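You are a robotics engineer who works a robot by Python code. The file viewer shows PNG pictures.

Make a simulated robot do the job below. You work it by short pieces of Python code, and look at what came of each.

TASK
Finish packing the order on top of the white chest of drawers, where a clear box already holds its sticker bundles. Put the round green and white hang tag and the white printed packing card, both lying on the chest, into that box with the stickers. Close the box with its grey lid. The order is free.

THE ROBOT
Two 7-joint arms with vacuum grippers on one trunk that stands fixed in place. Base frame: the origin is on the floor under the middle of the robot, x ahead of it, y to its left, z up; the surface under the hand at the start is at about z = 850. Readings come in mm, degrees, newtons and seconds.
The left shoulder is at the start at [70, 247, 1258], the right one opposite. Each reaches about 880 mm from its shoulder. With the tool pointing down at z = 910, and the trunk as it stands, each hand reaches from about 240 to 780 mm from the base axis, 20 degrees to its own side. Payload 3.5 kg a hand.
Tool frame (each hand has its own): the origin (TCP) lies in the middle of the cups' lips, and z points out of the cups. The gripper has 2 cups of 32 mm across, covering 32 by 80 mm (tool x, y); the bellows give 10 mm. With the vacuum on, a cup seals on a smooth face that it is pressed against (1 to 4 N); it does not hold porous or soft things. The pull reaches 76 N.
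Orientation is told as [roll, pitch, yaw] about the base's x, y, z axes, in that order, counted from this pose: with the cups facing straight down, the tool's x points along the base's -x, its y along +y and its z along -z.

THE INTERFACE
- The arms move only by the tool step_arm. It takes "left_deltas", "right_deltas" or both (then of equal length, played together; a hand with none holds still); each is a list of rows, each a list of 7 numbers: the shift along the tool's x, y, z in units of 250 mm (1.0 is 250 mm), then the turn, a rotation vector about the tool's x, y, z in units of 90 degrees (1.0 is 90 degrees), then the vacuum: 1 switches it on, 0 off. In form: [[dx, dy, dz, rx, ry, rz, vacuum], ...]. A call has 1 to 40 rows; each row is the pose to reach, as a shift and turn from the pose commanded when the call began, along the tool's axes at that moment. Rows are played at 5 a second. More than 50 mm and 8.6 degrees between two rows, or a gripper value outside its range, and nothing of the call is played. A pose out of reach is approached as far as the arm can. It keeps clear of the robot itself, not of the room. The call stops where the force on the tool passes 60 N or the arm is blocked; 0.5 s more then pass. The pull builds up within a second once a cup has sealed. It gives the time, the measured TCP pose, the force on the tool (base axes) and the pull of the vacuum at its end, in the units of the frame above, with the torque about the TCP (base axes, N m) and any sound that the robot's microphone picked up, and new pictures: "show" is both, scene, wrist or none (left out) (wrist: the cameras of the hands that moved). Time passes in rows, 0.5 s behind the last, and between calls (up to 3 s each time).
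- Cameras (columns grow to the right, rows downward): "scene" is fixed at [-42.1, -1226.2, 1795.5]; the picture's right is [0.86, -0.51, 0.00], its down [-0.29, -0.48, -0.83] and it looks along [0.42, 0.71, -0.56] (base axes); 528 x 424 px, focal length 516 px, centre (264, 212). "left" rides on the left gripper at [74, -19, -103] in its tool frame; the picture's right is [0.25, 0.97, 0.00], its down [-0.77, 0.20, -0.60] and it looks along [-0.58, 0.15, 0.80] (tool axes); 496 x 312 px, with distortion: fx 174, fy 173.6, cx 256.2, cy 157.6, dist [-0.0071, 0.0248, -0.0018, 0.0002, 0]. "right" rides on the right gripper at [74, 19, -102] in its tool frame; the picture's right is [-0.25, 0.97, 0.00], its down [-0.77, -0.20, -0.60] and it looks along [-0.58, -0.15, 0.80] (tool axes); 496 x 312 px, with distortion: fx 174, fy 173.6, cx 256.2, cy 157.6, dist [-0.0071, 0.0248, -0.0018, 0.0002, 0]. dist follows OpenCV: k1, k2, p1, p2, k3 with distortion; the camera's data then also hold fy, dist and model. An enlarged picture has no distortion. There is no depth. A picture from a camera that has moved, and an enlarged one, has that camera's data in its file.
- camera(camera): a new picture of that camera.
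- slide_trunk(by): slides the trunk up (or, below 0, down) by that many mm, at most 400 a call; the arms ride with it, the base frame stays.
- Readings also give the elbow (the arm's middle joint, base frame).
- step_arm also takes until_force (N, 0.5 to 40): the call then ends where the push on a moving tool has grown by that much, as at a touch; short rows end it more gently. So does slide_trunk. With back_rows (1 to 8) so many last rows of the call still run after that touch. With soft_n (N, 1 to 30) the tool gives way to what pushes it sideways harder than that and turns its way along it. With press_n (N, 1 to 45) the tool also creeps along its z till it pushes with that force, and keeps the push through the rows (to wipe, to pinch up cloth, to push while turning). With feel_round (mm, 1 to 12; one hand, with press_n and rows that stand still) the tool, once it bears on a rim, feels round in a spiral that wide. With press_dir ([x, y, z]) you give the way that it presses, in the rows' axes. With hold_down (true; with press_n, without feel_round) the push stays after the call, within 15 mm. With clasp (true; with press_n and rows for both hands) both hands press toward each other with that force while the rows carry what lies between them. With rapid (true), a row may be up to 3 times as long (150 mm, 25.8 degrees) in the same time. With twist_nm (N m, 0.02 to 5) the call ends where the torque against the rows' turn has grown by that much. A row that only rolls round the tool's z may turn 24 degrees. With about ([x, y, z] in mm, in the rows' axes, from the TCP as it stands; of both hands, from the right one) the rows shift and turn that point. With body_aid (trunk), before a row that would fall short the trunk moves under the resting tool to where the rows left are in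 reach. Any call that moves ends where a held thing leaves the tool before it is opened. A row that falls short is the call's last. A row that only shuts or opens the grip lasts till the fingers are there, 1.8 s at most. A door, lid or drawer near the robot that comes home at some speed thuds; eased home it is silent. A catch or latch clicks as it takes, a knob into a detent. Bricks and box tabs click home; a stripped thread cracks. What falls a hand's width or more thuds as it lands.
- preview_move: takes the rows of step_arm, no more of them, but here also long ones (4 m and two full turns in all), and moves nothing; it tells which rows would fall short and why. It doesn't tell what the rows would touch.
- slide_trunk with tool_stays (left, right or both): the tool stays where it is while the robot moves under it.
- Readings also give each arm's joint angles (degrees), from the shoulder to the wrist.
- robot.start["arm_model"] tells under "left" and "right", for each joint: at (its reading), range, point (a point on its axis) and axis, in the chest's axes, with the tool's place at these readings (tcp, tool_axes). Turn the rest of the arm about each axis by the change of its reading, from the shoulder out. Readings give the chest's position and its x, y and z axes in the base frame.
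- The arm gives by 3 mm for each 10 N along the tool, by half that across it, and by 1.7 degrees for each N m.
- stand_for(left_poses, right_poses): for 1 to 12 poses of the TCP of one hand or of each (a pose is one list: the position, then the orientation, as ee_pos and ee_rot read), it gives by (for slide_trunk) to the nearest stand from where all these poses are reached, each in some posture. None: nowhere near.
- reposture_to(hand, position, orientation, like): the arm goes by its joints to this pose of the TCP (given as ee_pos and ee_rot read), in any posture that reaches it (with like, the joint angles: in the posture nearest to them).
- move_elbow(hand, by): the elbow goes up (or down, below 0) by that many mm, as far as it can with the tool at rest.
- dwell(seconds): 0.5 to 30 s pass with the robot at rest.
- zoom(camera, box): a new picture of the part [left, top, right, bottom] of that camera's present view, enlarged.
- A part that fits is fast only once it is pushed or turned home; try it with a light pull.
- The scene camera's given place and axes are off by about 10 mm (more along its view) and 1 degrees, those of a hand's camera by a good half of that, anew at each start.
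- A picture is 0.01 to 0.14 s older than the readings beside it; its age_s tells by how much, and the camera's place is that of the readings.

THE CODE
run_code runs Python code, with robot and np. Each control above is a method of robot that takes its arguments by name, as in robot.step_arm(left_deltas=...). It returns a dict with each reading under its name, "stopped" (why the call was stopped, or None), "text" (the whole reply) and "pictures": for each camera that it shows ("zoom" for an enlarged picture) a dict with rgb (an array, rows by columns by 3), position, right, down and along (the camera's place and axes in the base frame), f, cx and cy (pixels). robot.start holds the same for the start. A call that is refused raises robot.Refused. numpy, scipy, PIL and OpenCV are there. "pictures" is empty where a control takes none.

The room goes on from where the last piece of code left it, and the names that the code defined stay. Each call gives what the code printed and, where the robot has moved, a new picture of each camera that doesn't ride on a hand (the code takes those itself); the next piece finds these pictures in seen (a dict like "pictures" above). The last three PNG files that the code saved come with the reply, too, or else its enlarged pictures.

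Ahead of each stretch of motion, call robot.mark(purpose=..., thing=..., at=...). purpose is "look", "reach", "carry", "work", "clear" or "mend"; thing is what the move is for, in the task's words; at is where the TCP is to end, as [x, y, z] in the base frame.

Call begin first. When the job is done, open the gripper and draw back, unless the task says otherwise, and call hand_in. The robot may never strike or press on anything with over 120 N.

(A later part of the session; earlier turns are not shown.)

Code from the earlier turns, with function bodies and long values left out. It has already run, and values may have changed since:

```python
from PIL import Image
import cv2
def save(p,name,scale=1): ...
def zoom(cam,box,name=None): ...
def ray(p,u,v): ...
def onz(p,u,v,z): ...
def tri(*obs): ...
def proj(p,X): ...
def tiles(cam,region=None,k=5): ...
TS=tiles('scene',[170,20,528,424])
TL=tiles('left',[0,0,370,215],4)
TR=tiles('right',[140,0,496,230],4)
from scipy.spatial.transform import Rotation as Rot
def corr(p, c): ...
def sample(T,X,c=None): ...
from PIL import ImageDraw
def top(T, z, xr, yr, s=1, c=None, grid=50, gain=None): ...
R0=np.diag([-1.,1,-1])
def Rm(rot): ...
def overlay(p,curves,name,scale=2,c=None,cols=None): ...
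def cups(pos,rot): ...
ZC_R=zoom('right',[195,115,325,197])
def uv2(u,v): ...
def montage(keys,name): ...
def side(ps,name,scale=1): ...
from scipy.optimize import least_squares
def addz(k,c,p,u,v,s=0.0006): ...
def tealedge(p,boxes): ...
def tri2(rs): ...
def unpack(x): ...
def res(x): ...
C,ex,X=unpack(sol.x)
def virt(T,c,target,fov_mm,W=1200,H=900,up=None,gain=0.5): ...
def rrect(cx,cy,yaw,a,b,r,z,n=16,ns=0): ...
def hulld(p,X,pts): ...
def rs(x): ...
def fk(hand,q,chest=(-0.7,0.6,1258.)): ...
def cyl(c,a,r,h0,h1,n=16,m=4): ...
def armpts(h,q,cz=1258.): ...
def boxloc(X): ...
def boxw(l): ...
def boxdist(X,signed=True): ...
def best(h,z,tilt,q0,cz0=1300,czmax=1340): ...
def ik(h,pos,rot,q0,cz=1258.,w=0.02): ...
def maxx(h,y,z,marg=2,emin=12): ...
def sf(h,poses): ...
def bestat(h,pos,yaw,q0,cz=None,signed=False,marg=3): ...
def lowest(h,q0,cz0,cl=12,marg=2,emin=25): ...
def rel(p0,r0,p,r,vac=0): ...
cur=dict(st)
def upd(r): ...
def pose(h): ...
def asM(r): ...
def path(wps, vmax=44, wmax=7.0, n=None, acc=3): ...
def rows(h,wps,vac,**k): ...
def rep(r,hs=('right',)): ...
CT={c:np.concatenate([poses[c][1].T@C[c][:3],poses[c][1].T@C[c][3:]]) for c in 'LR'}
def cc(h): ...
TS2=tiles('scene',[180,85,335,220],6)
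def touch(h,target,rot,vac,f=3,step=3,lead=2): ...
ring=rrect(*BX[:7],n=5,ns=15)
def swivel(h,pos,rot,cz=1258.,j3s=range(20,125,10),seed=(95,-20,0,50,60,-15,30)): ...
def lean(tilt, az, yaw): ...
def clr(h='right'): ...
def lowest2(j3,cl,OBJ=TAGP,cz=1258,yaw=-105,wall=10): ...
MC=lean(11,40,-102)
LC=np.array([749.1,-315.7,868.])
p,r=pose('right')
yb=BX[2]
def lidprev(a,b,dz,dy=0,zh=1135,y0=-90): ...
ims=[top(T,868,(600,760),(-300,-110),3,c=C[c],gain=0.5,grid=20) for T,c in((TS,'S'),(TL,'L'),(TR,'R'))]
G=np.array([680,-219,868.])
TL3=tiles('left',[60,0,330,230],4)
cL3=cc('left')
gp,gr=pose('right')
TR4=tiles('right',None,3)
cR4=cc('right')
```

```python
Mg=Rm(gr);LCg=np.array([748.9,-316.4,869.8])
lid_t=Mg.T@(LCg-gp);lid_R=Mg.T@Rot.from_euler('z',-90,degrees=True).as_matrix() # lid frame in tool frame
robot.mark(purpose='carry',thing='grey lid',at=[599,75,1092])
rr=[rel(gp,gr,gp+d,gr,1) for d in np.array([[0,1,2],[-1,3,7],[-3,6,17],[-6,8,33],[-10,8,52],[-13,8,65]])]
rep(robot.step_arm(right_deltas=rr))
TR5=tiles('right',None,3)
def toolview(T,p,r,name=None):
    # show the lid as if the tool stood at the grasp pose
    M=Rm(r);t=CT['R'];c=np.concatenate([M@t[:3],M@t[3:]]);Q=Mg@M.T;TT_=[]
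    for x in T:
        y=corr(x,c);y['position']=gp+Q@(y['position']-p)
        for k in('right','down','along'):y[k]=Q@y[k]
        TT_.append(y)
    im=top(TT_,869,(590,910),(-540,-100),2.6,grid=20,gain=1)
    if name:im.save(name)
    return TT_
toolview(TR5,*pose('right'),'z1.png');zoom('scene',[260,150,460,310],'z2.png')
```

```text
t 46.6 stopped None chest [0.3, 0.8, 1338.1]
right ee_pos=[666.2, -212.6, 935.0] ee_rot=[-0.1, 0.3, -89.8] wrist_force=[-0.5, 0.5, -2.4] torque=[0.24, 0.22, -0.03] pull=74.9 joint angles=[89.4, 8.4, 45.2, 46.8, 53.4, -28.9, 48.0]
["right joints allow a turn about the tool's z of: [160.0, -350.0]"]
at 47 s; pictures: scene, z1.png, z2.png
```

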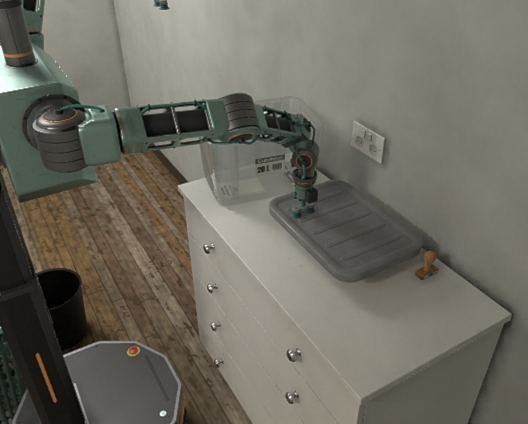

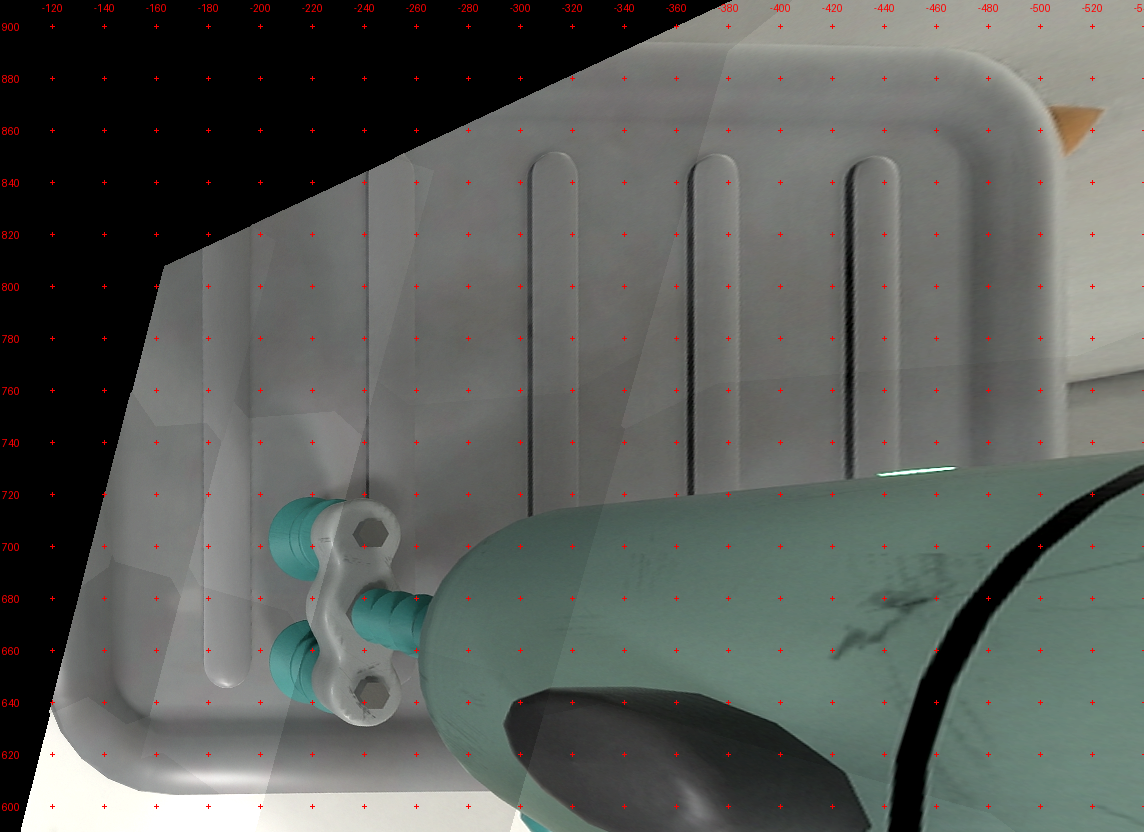

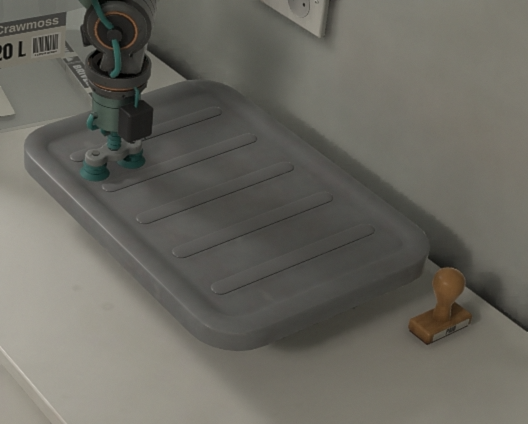

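```python
def bp(im):
    g=np.log(np.array(im.convert('L'),np.float32)+8);return cv2.GaussianBlur(g,(0,0),1.5)-cv2.GaussianBlur(g,(0,0),7)
def px2w(u,v):return np.array([910-v/2.6,-100-u/2.6,869.])
REF=bp(top(TR4,869,(590,910),(-540,-100),2.6,c=cR4,grid=None));og=corr(TR4[0],cR4)['position']
FP=[(228,680),(564,158),(733,158),(900,160),(140,712),(978,135)]
def lid_in_tool(T,p,r):
    A=bp(top(toolview(T,p,r),869,(590,910),(-540,-100),2.6,grid=None));X=[];D=[]
    for u,v in FP[:5]:
        w=36;s=34;m=cv2.matchTemplate(A[v-w-s:v+w+s,u-w-s:u+w+s],REF[v-w:v+w,u-w:u+w],cv2.TM_CCOEFF_NORMED)
        m4=cv2.resize(m,None,fx=8,fy=8,interpolation=cv2.INTER_CUBIC);j,i=np.unravel_index(m4.argmax(),m4.shape);du,dv=(i+.5)/8-.5-s,(j+.5)/8-.5-s
        print((u,v),round(du,1),round(dv,1),round(float(m.max()),2))
        X.append(px2w(u,v));d=px2w(u+du,v+dv)-og;D.append(d/np.linalg.norm(d))
    X=np.array(X);D=np.array(D)
    def f(x):
        Y=Rot.from_rotvec(x[3:],degrees=True).apply(X-gp)+gp+x[:3]-og
        return np.concatenate([np.cross(Y/np.linalg.norm(Y,axis=1)[:,None],D).ravel()/0.0007,x[:3]/0.7])
    s=least_squares(f,np.zeros(6));print('shift',s.x.round(2).tolist(),s.cost)
    Q=Rot.from_rotvec(s.x[3:],degrees=True).as_matrix()
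    return Mg.T@(Q@(LCg-gp)+s.x[:3]),Mg.T@Q@Rot.from_euler('z',-90,degrees=True).as_matrix()
lid_t,lid_R=lid_in_tool(TR5,*pose('right'))
def tool_for(c,yaw):
    M=Rot.from_euler('z',yaw,degrees=True).as_matrix()@lid_R.T;return np.array(c)-M@lid_t,M
def eul(M):return Rot.from_matrix(M@R0).as_euler('xyz',degrees=True)
LIDP=np.concatenate([rrect(0,0,0,200,144,48,z,5,12) for z in(-20,2)])
def lidpts(p,M):return p+(lid_t+LIDP@lid_R.T)@M.T
hp,hM=tool_for([707,124,1122],yb);print(hp,eul(hM))
wp=[([620,-225,1150],tool_for([0,0,0],-80)[1],70),([560,-90,1150],tool_for([0,0,0],-35)[1],80),([hp[0]-3,hp[1]-25,1140],hM,25),(hp,hM)]
P=path([pose('right')]+wp,vmax=32,wmax=5,acc=4)
print([(round(boxdist(lidpts(a,M),False).min()),round(lidpts(a,M)[:,0].max())) for a,M in P])
rr=rows('right',wp,1,vmax=32,wmax=5,acc=4)
p,r=pose('right');print(len(rr),robot.preview_move(right_deltas=rr+[rel(p,r,hp-[0,0,z],hM,1) for z in(20,40,55)])['text'])
```

```text
(228, 680) -1.2 -2.4 0.98
(564, 158) -8.7 4.3 0.97
(733, 158) -14.2 5.9 0.98
(900, 160) -20.6 7.1 0.97
(140, 712) -0.6 -2.4 0.85
shift [0.76, 0.24, -0.89, 0.38, 0.11, 0.07] 1.8133180954850792
[ 598.4   73.6 1122.9] [  0.5  -0.6 -10.7]
[(66, 880), (66, 880), (65, 879), (64, 879), (63, 878), (62, 877), (60, 876), (50, 873), (39, 885), (34, 895), (36, 903), (38, 909), (38, 912), (38, 916), (38, 918), (37, 919), (37, 919), (36, 918), (35, 918), (33, 920), (31, 921), (29, 918), (23, 919), (14, 921), (11, 922)]
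25 every row is in reach
at 47 s; pictures: scene
```

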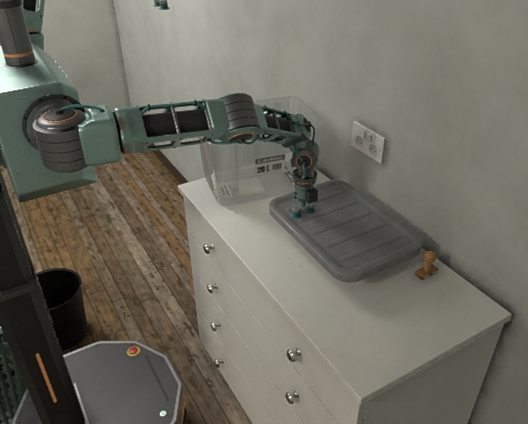

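```python
rep(robot.step_arm(right_deltas=rr))
p,r=pose('right');M=Rm(r)
print('lid centre',p+M@lid_t,Rot.from_matrix(M@lid_R).as_euler('xyz',degrees=True))
TS5=tiles('scene',[178,70,340,220],6);TL5=tiles('left',[60,0,330,230],4);cL5=cc('left');TR6=tiles('right',None,3)
lt,lR=lid_in_tool(TR6,p,r);print('lid centre (new)',p+M@lt,Rot.from_matrix(M@lR).as_euler('xyz',degrees=True))
VS5=virt(TS5,C['S'],(707,124,1070),520,1300,800,gain=1);VL5=virt(TL5,cL5,(690,140,1100),520,1100,1100,gain=1)
cv=[p+(lid_t+rrect(0,0,0,200,144,48,z,5,12)@lid_R.T)@M.T for z in(-20,0)]
overlay(VS5,cv+[ring],'z1.png',1,cols=[(255,0,0),(255,255,0),(0,0,255)]);overlay(VL5,cv+[ring],'z2.png',1,cols=[(255,0,0),(255,255,0),(0,0,255)])
```

```text
t 51.9 stopped None chest [0.3, 1.2, 1337.6]
right ee_pos=[597.2, 74.5, 1120.0] ee_rot=[0.0, -0.9, -11.0] wrist_force=[-0.2, 0.2, -3.0] torque=[-0.13, 0.29, -0.02] pull=76.1 joint angles=[112.8, -19.7, 46.0, 55.5, 55.2, -44.8, 2.4]
["right joints allow a turn about the tool's z of: [190.0, -50.0]"]
lid centre [ 706.1  124.3 1119. ] [ -0.5  -0.3 -11.2]
(228, 680) -4.4 -8.3 0.44
(564, 158) -9.9 1.7 0.86
(733, 158) -15.3 5.2 0.87
(900, 160) -23.6 7.9 0.91
(140, 712) -33.3 3.4 0.61
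shift [10.35, 9.69, 19.82, 0.48, 7.23, -2.76] 878.6577148934291
lid centre (new) [ 700.7  129.7 1131.2] [ -7.6  -0.4 -14.1]
at 52 s; pictures: scene, z1.png, z2.png
```

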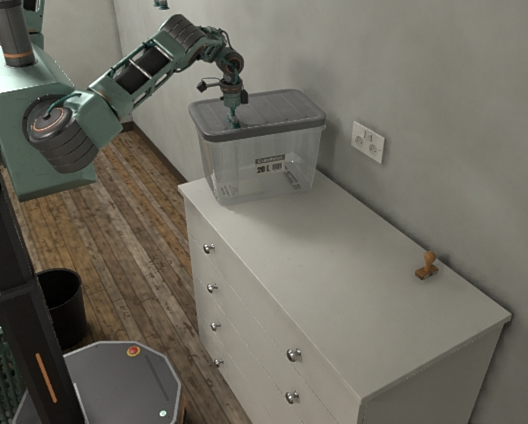

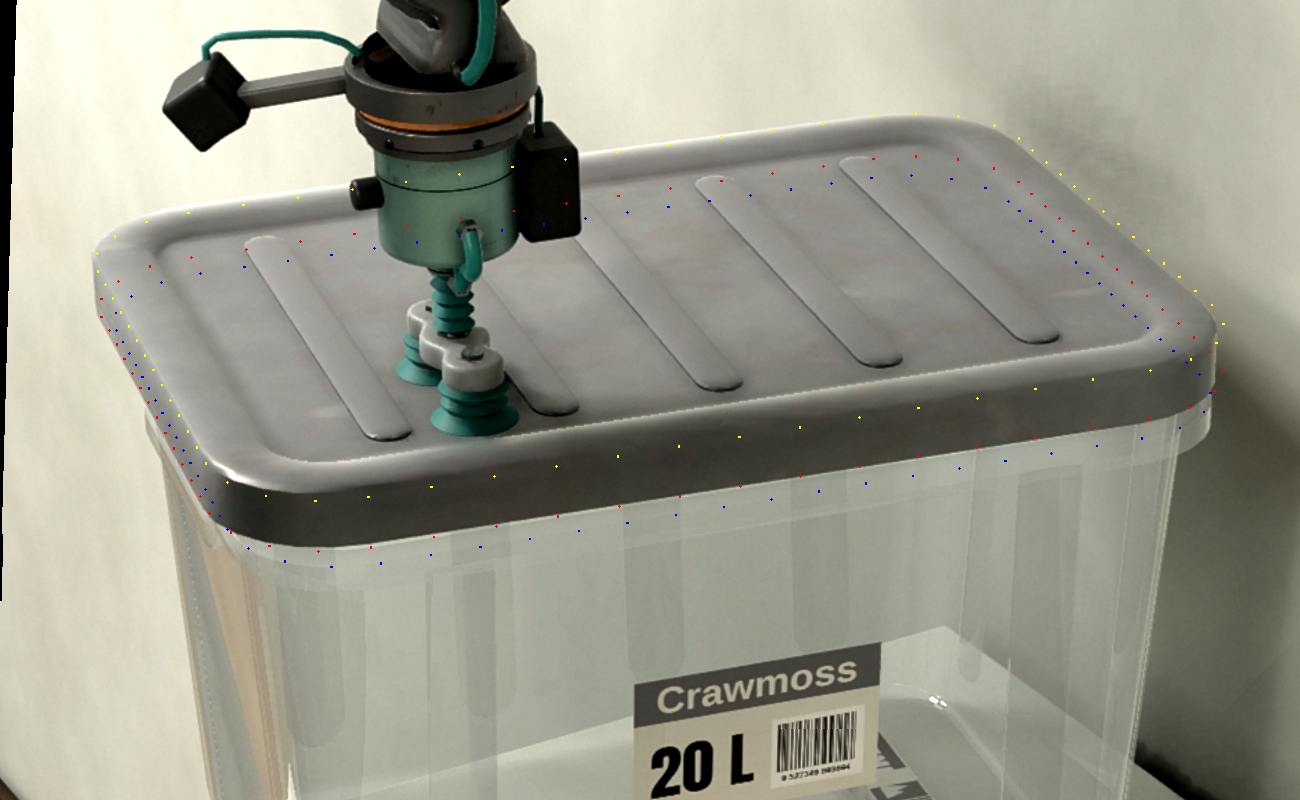

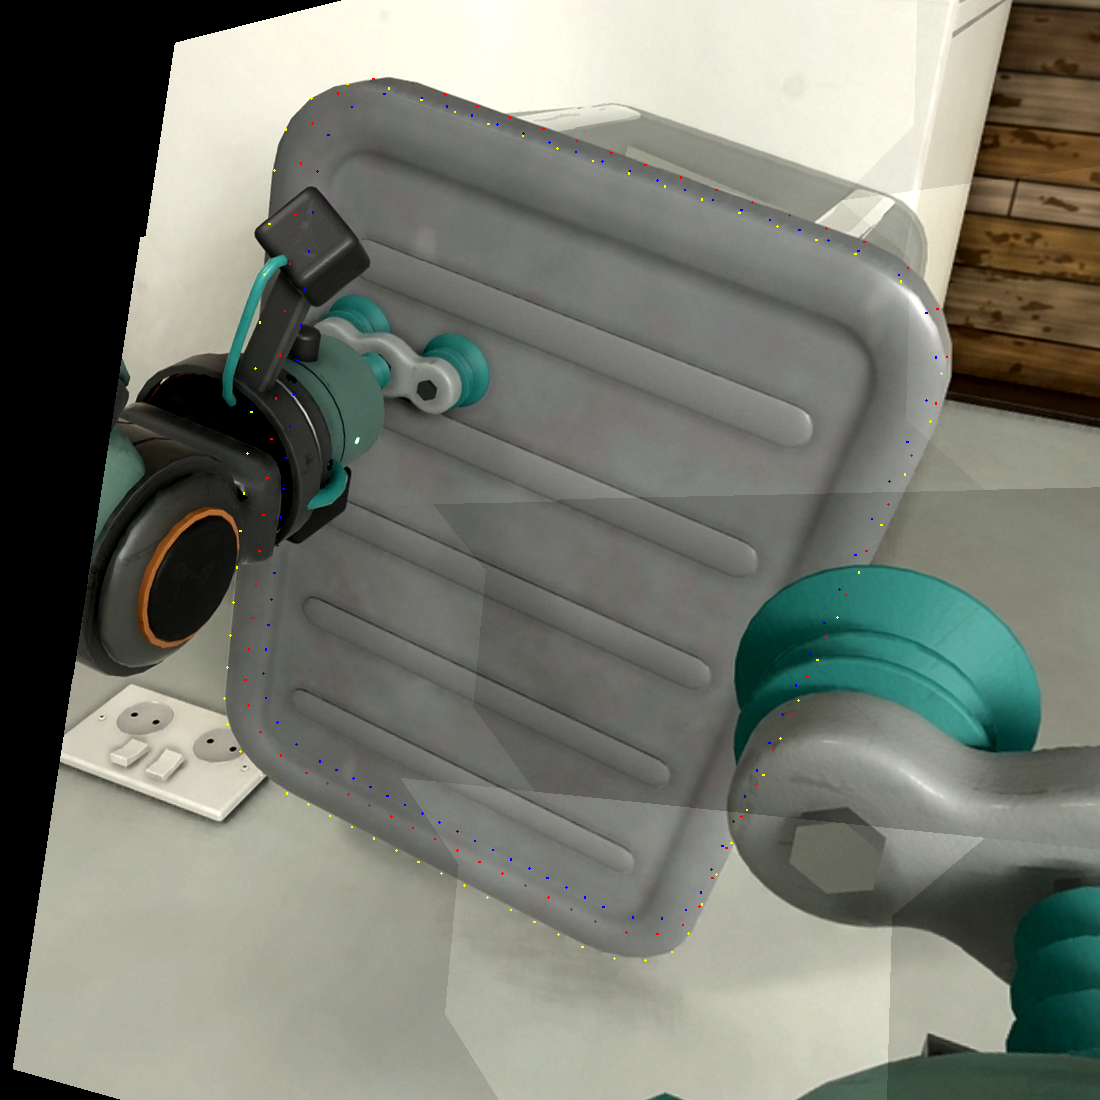

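```python
def btop(T,c,z,s=2.5,gain=1):
    a,b=np.meshgrid((np.arange(int(440*s))/s-220),160-np.arange(int(320*s))/s)
    X=np.moveaxis(boxw([a,b,np.full(a.shape,float(z))]),0,-1);im=sample(T,X,c)
    lo,hi=np.percentile(im[im.sum(-1)>0],[gain,100-gain]);return Image.fromarray(np.clip((im-lo)/(hi-lo)*255,0,255).astype(np.uint8))
def dots(im,P,col=(255,0,0),s=2.5):
    d=ImageDraw.Draw(im)
    for a,b,*_ in P:u,v=(a+220)*s,(160-b)*s;d.point([round(u),round(v)],fill=col)
    return im
RIB=np.concatenate([rrect(k*64.4,0,0,9.2,104,9.1,0,4,10) for k in range(-2,3)])
def stack(ims,name):
    M=Image.new('RGB',(ims[0].width,sum(i.height for i in ims)));y=0
    for i in ims:M.paste(i,(0,y));y+=i.height
    M.save(name)
dots(btop(TS5,C['S'],1119.5),RIB).save('z1.png');dots(btop(TL5,cL5,1119.5),RIB).save('z2.png')
dots(btop(TL3,cL3,1089,gain=3),rrect(0,0,0,195.3,140.5,45,0,8,30)).save('z3.png')
```

```text
at 52 s; pictures: z1.png, z2.png, z3.png
```

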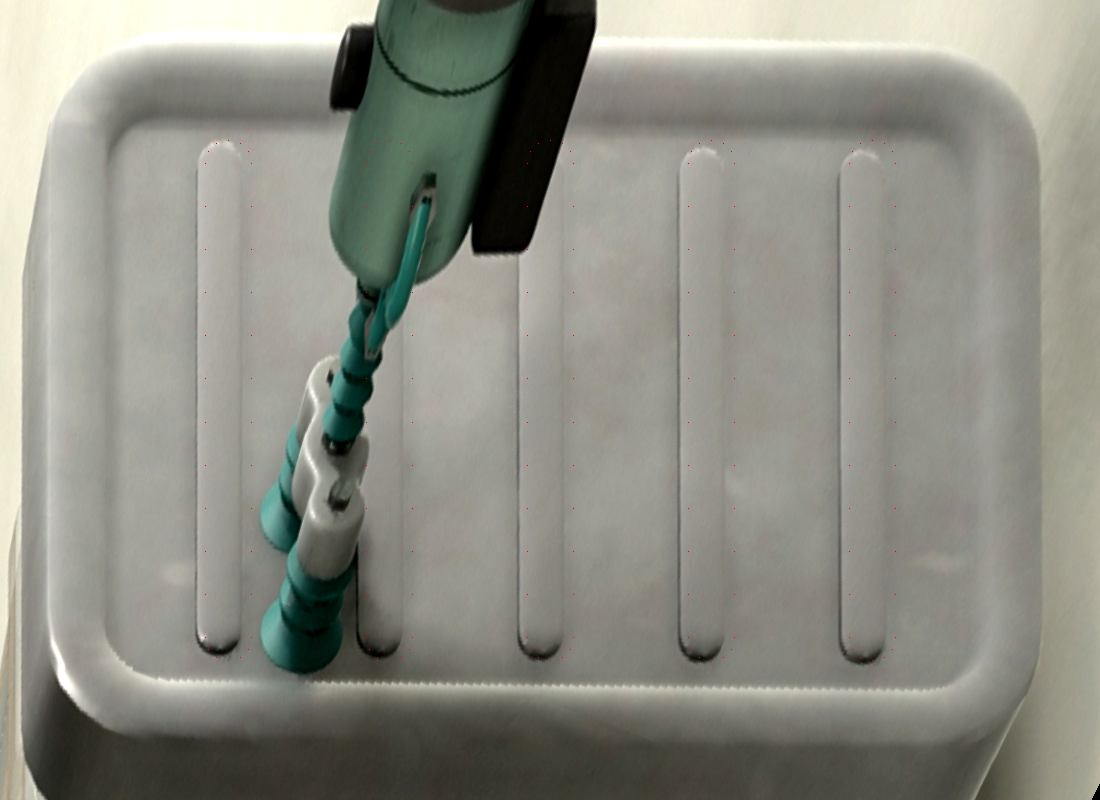

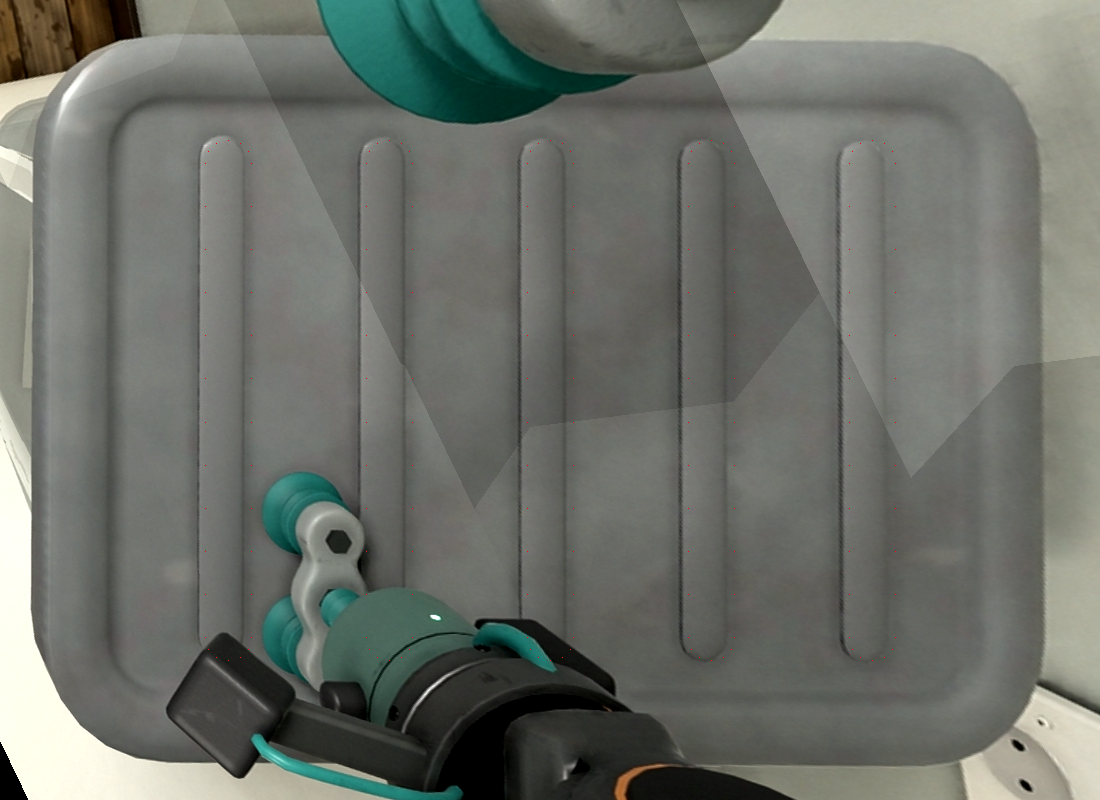

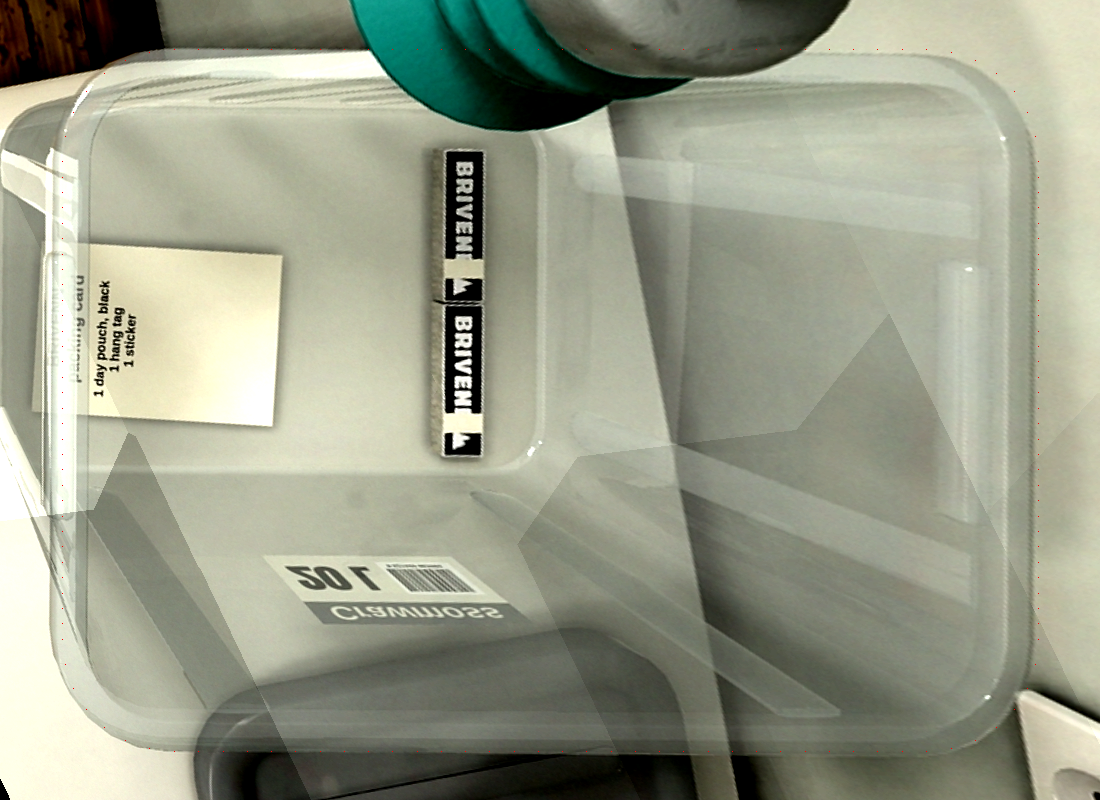

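```python
rep(robot.dwell(seconds=0.5))
print(TR6[0]['position'],TR6[-1]['position'],robot.camera(camera='right')['pictures']['right']['position'])
TL6=tiles('left',[60,0,330,230],3);TS6=tiles('scene',[178,70,340,160],5)
dots(btop(TS6,C['S'],cur['right_ee_pos'][2]-0.5),RIB).save('z1.png');dots(btop(TL6,cc('left'),cur['right_ee_pos'][2]-0.5),RIB).save('z2.png')
dots(btop(TS2,C['S'],1089,gain=3),rrect(0,0,0,195.3,140.5,45,0,8,30)).save('z3.png')
```

```text
t 52.4 stopped None chest [0.3, 0.9, 1337.6]
right ee_pos=[597.6, 74.7, 1120.2] ee_rot=[0.0, -1.2, -10.5] wrist_force=[0.2, 0.0, -2.8] torque=[-0.13, 0.31, -0.01] pull=75.3 joint angles=[112.8, -19.8, 45.9, 55.6, 55.0, -44.6, 2.1]
[ 526.1  108.  1222.2] [ 526.1  108.  1222.2] [ 525.1  106.7 1223.2]
at 52 s; pictures: scene, z1.png, z2.png, z3.png
```

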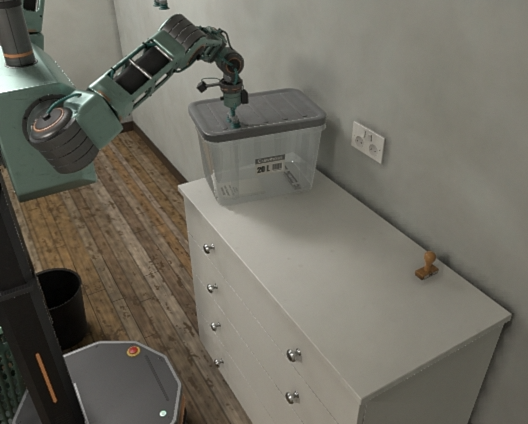

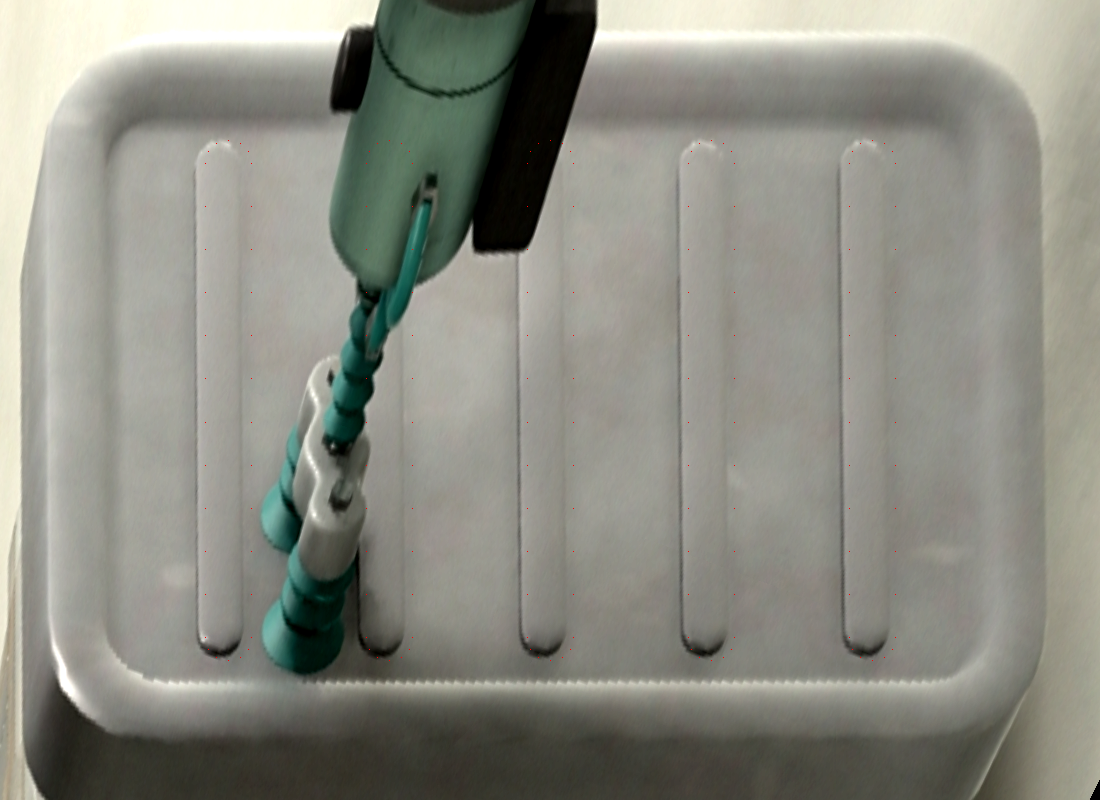

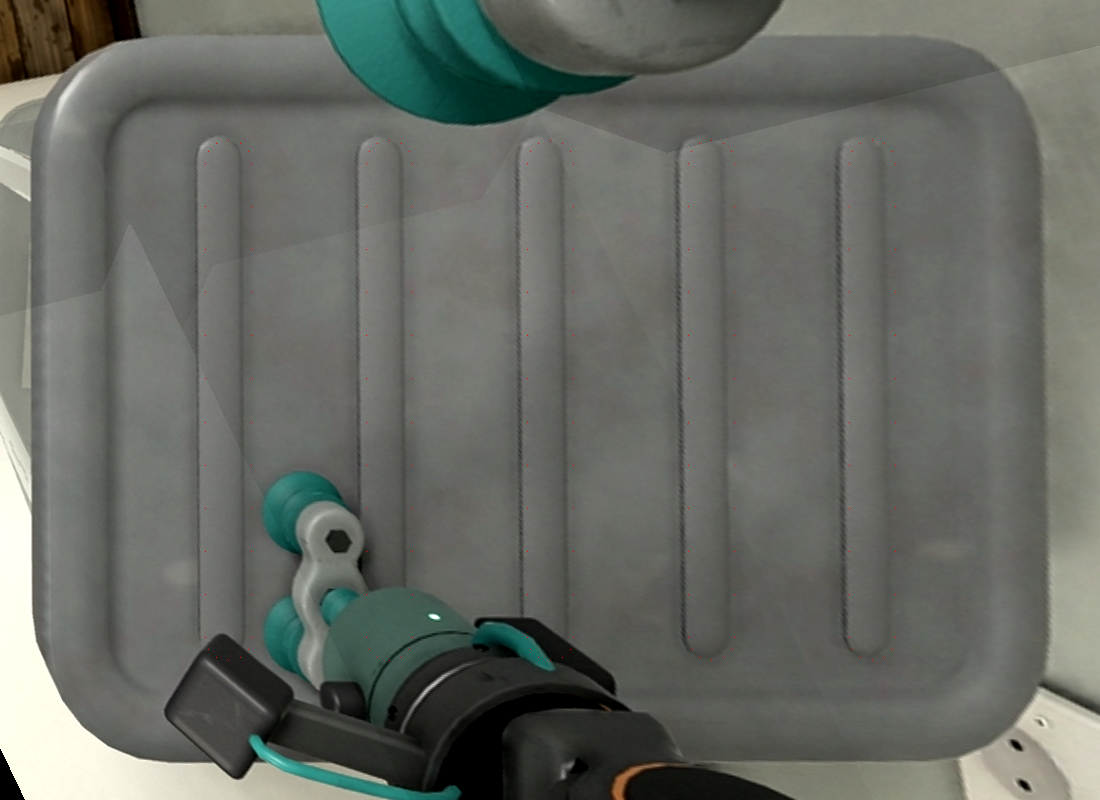

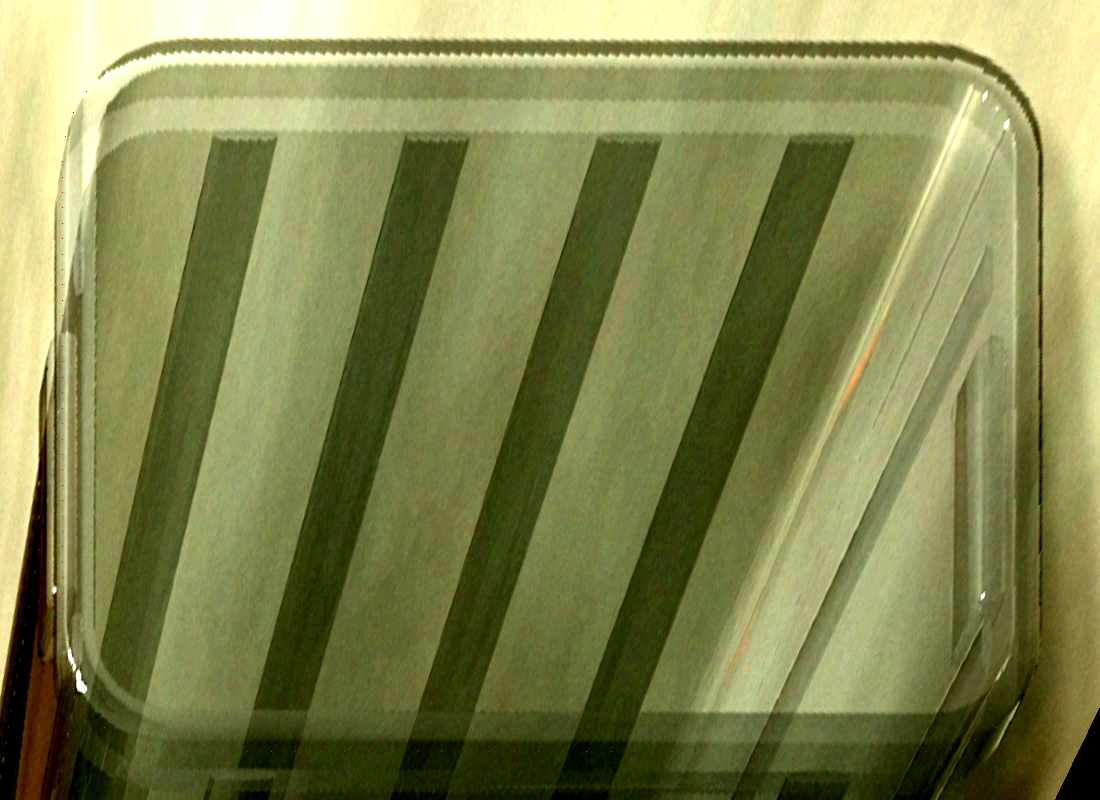

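```python
rep(touch('right',[599.0,73.3,1084],[0.4,-0.8,-10.9],1,f=6,step=2.5,lead=1))
zoom('scene',[178,75,340,205],'z1.png')
```

```text
t 55.6 stopped stopped in row 14 (right hand): the force on the tool changed by as much as was asked; the commanded pose now lies on the row's line, as far along as the tool got chest [0.1, 0.7, 1337.5]
right ee_pos=[599.6, 74.1, 1096.3] ee_rot=[0.9, -0.8, -11.2] wrist_force=[0.3, 0.4, -2.4] torque=[-0.1, -0.03, -0.01] pull=75.4 joint angles=[109.9, -19.2, 45.5, 55.2, 53.3, -42.5, 2.8]
["right joints allow a turn about the tool's z of: [190.0, -60.0]", "stopped in row 14 (right hand): the force on the tool changed by as much as was asked; the commanded pose now lies on the row's line, as far along as the tool got"]
at 56 s; pictures: scene, z1.png
```

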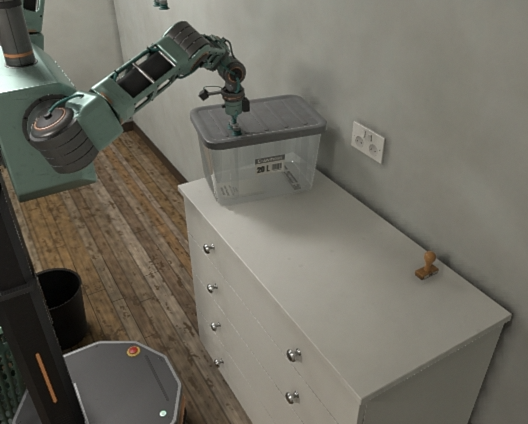

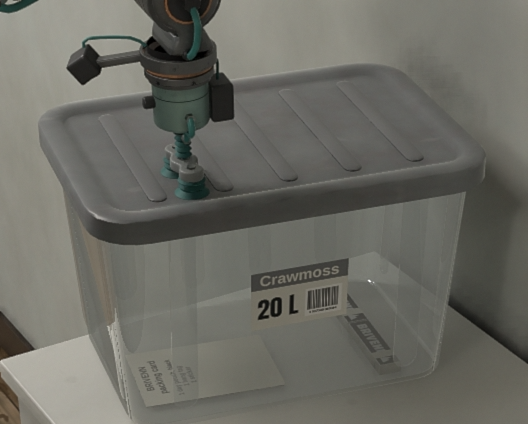

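```python
robot.mark(purpose='work',thing='grey lid',at=[599.5,74,1090])
rep(robot.step_arm(right_deltas=[[0,0,0,0,0,0,1]]*8,press_n=30))
zoom('scene',[178,75,340,205],'z1.png')
```

```text
t 57.4 stopped None chest [-2.5, 0.0, 1338.6]
right ee_pos=[599.9, 72.6, 1093.4] ee_rot=[0.9, -1.1, -11.2] wrist_force=[3.0, 0.7, 24.5] torque=[-0.2, 0.17, 0.05] pull=75.7 joint angles=[109.3, -19.5, 44.9, 54.4, 52.9, -42.5, 2.8]
["right joints allow a turn about the tool's z of: [190.0, -60.0]"]
at 57 s; pictures: scene, z1.png
```

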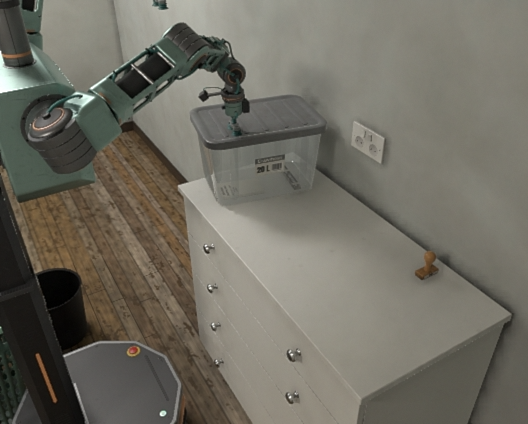

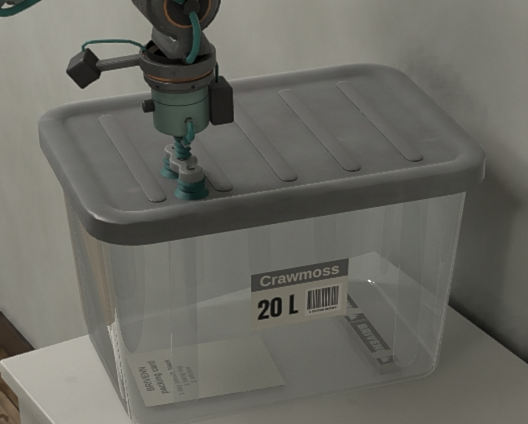

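```python
TL7=tiles('left',[60,0,330,230],3);cL7=cc('left');TS7=tiles('scene',[178,70,340,160],6)
dots(btop(TS7,C['S'],1095),RIB).save('z1.png');dots(btop(TL7,cL7,1095),RIB).save('z2.png')
ZC2=zoom('right',[195,115,325,197]);side([ZC_R,ZC2],'z3.png',1.5)
```

```text
at 57 s; pictures: z1.png, z2.png, z3.png
```

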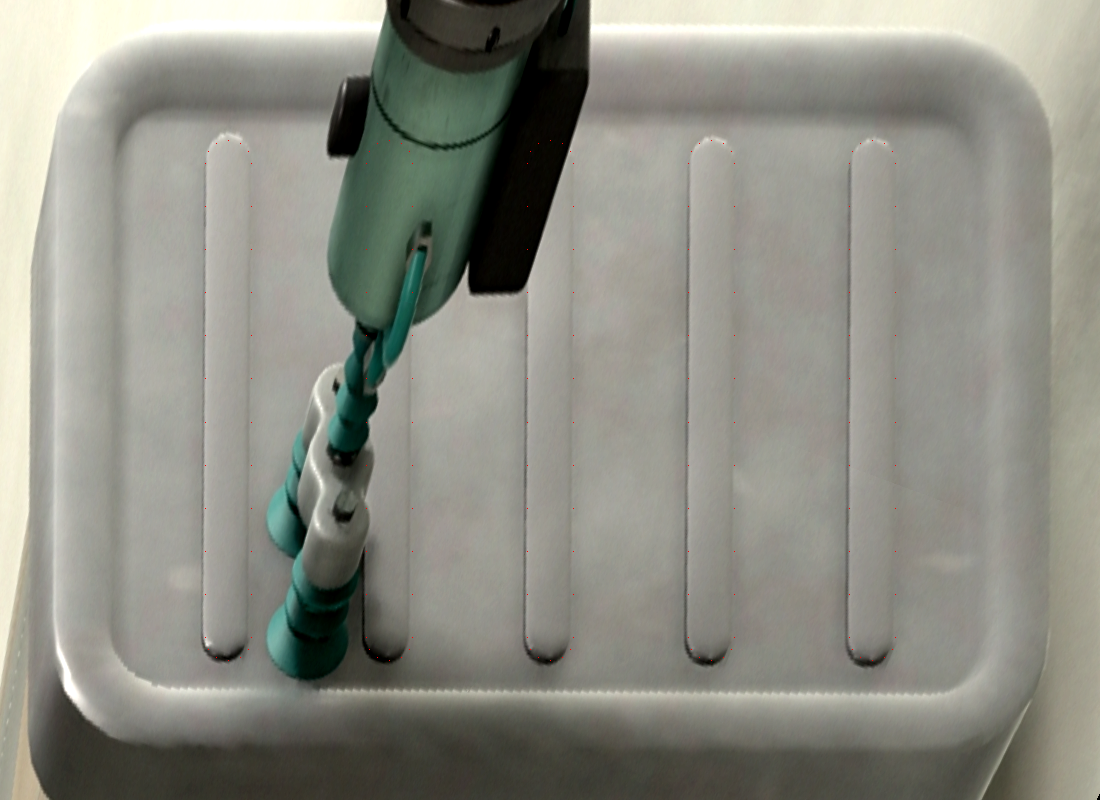

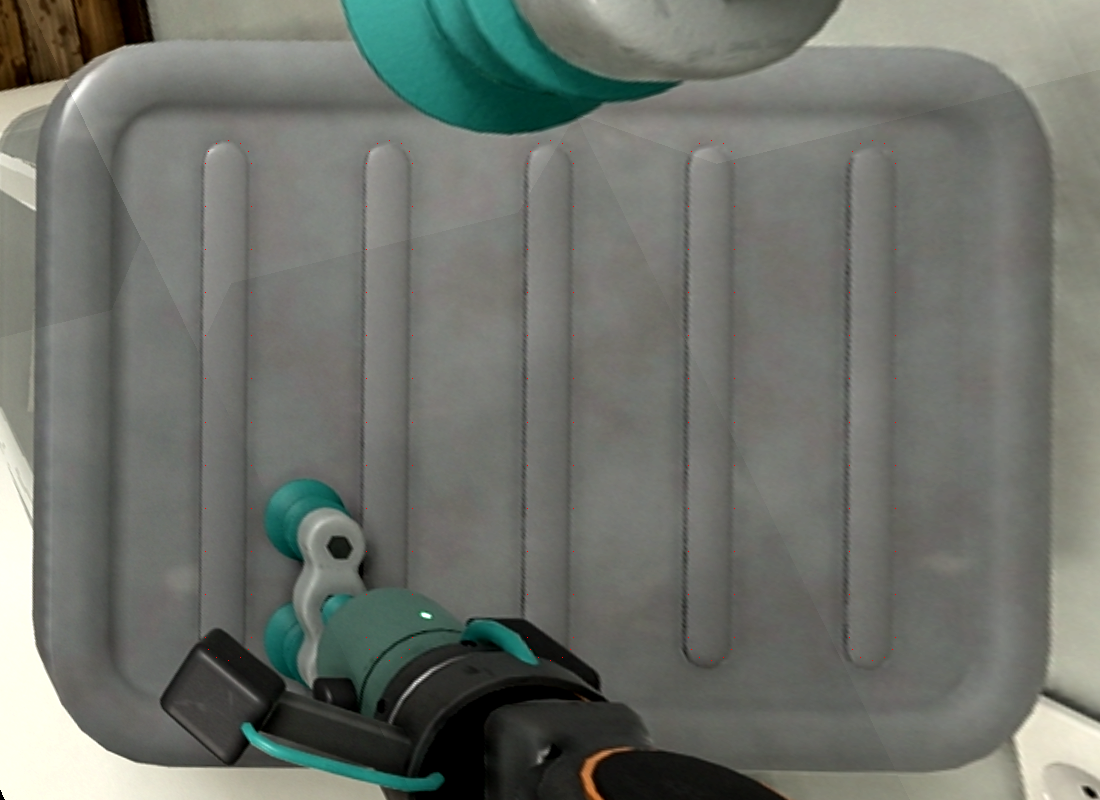

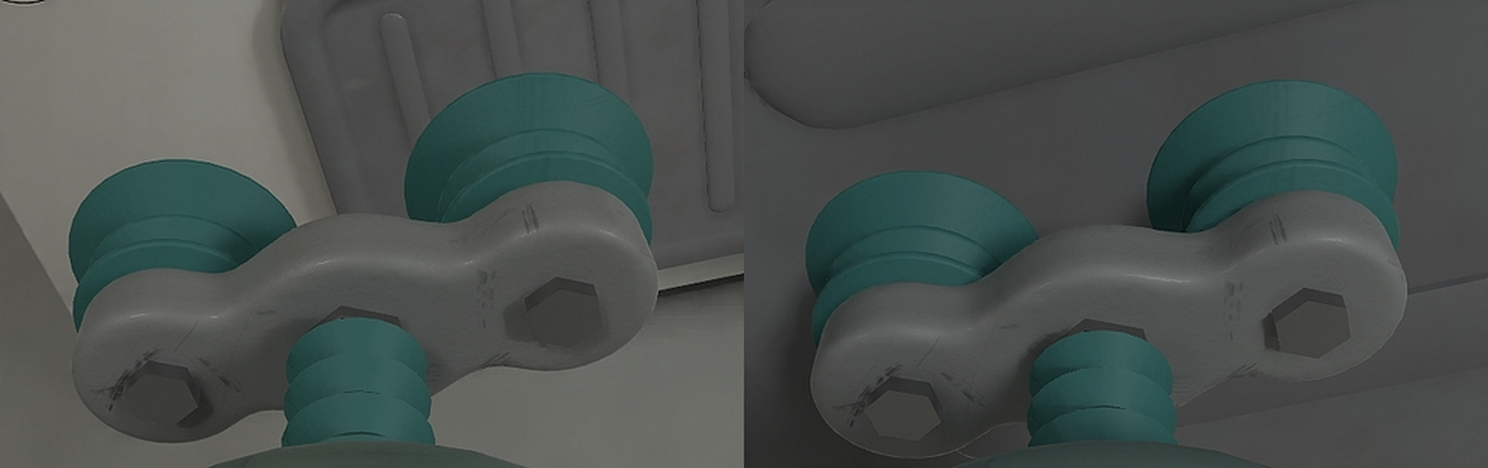

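```python
rep(robot.step_arm(right_deltas=[[0,0,0,0,0,0,1]]*6,press_n=45))
TS8=tiles('scene',[178,70,340,160],6)
dots(btop(TS8,C['S'],1095),RIB).save('z1.png')
ZB0=zoom('scene',[195,150,283,220]);ZT0=zoom('scene',[180,95,268,165]);side([ZB0,ZT0],'z2.png')
```

```text
t 59.1 stopped None chest [-4.5, -0.1, 1338.1]
right ee_pos=[599.6, 74.3, 1087.9] ee_rot=[1.0, -1.1, -11.1] wrist_force=[3.1, 0.6, 36.5] torque=[-0.26, 0.3, 0.08] pull=75.8 joint angles=[108.5, -19.7, 44.5, 53.9, 52.5, -42.3, 2.8]
["right joints allow a turn about the tool's z of: [200.0, -60.0]"]
at 59 s; pictures: scene, z1.png, z2.png
```

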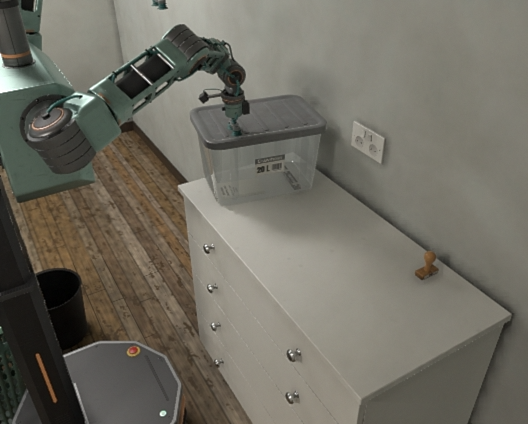

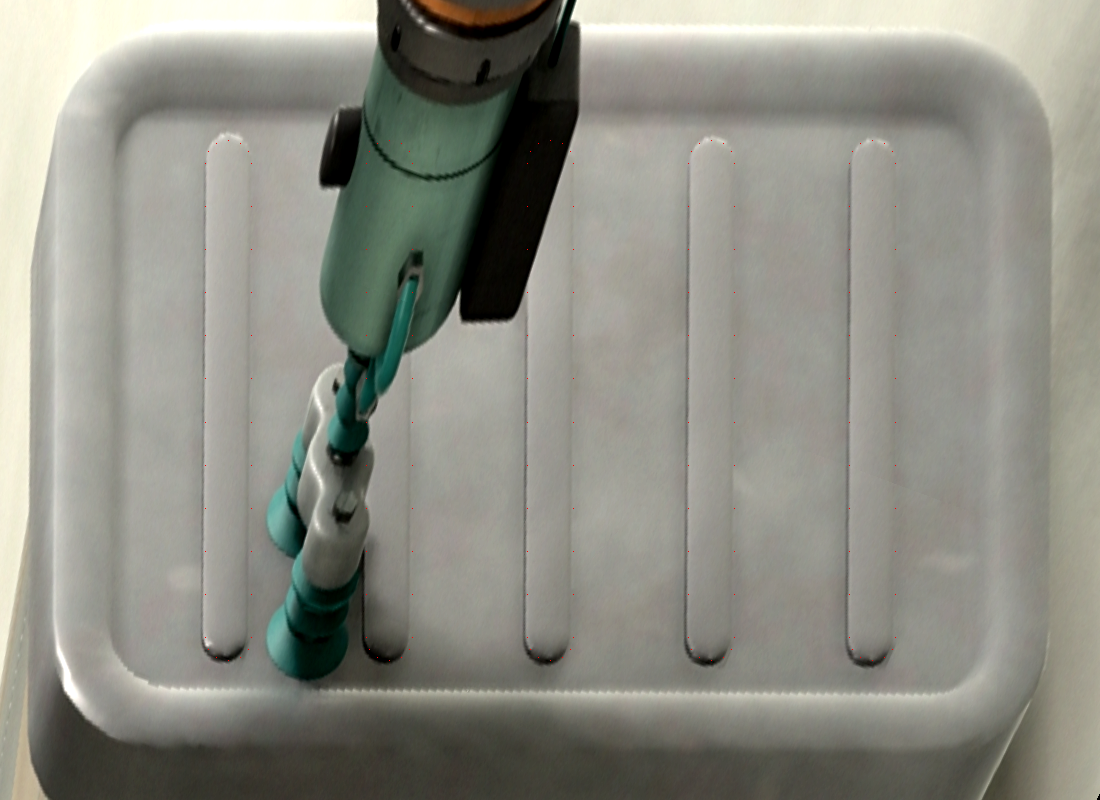

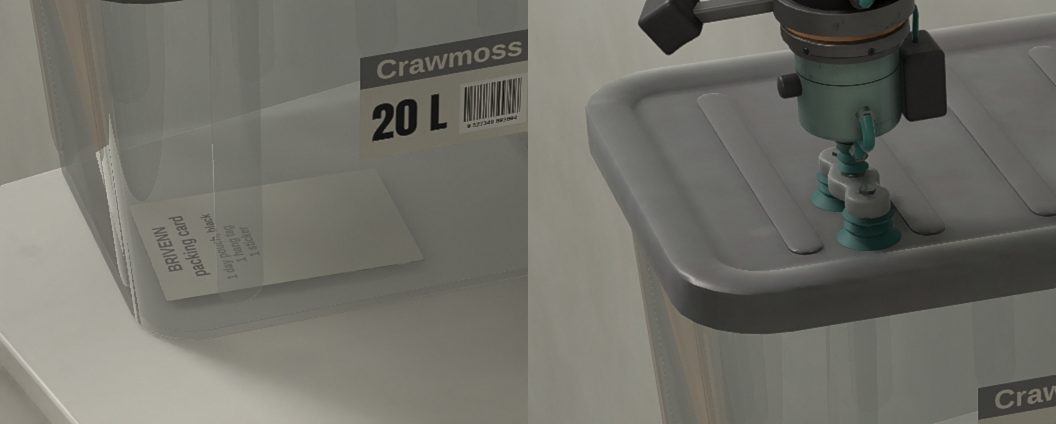

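```python
def up(d,n,vac=1,**k):
    p,r=pose('right');return robot.step_arm(right_deltas=[rel(p,r,p+[0,0,d*i/n],r,vac) for i in range(1,n+1)],**k)
rep(up(13,3))
for i in range(2):
    z=cur['right_ee_pos'][2];fz=cur['right_wrist_force'][2]
    d=1099.5-z+0.25*max(0,fz+2.5)
    if d>1.5 and fz>-5:rep(up(d,max(2,int(d/2))))
ZB1=zoom('scene',[195,150,283,220]);ZT1=zoom('scene',[180,95,268,165]);side([ZB1,ZT1],'z2.png')
def shift(a,b,box):
    g=lambda p:cv2.cvtColor(p['rgb'],cv2.COLOR_RGB2GRAY).astype(np.float32)[box[1]:box[3],box[0]:box[2]].copy()
    A,B=g(a),g(b);w=np.eye(2,3,dtype=np.float32);w[:,2]=cv2.phaseCorrelate(A.copy(),B.copy())[0]
    return cv2.findTransformECC(A,B,w,cv2.MOTION_TRANSLATION)[1][:,2]
print('label px',shift(ZB0,ZB1,(350,30,525,170)),'lid px',shift(ZT0,ZT1,(50,60,270,340)))
```

```text
t 59.9 stopped None chest [-1.7, 0.6, 1337.4]
right ee_pos=[600.0, 74.7, 1086.9] ee_rot=[1.1, -1.0, -11.1] wrist_force=[1.5, -0.5, 6.3] torque=[-0.08, 0.01, 0.0] pull=75.1 joint angles=[108.9, -19.3, 45.0, 55.0, 52.5, -41.8, 3.2]
["right joints allow a turn about the tool's z of: [190.0, -60.0]"]
t 61.6 stopped None chest [0.1, -0.9, 1339.2]
right ee_pos=[599.4, 73.6, 1095.7] ee_rot=[0.6, -0.2, -11.1] wrist_force=[1.3, 1.1, -2.4] torque=[-0.18, 0.44, 0.02] pull=75.2 joint angles=[110.0, -19.6, 44.7, 54.5, 53.0, -43.8, 2.8]
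["right joints allow a turn about the tool's z of: [190.0, -50.0]"]
t 62.3 stopped None chest [0.4, -0.8, 1339.2]
right ee_pos=[599.5, 74.0, 1099.5] ee_rot=[0.6, -0.2, -11.1] wrist_force=[1.7, 0.2, -2.2] torque=[-0.14, 0.34, 0.01] pull=75.4 joint angles=[110.3, -19.6, 44.9, 54.7, 53.2, -44.1, 2.9]
["right joints allow a turn about the tool's z of: [190.0, -50.0]"]
label px [-0.3  0.1] lid px [ -2. -25.]
at 62 s; pictures: scene, z2.png
```

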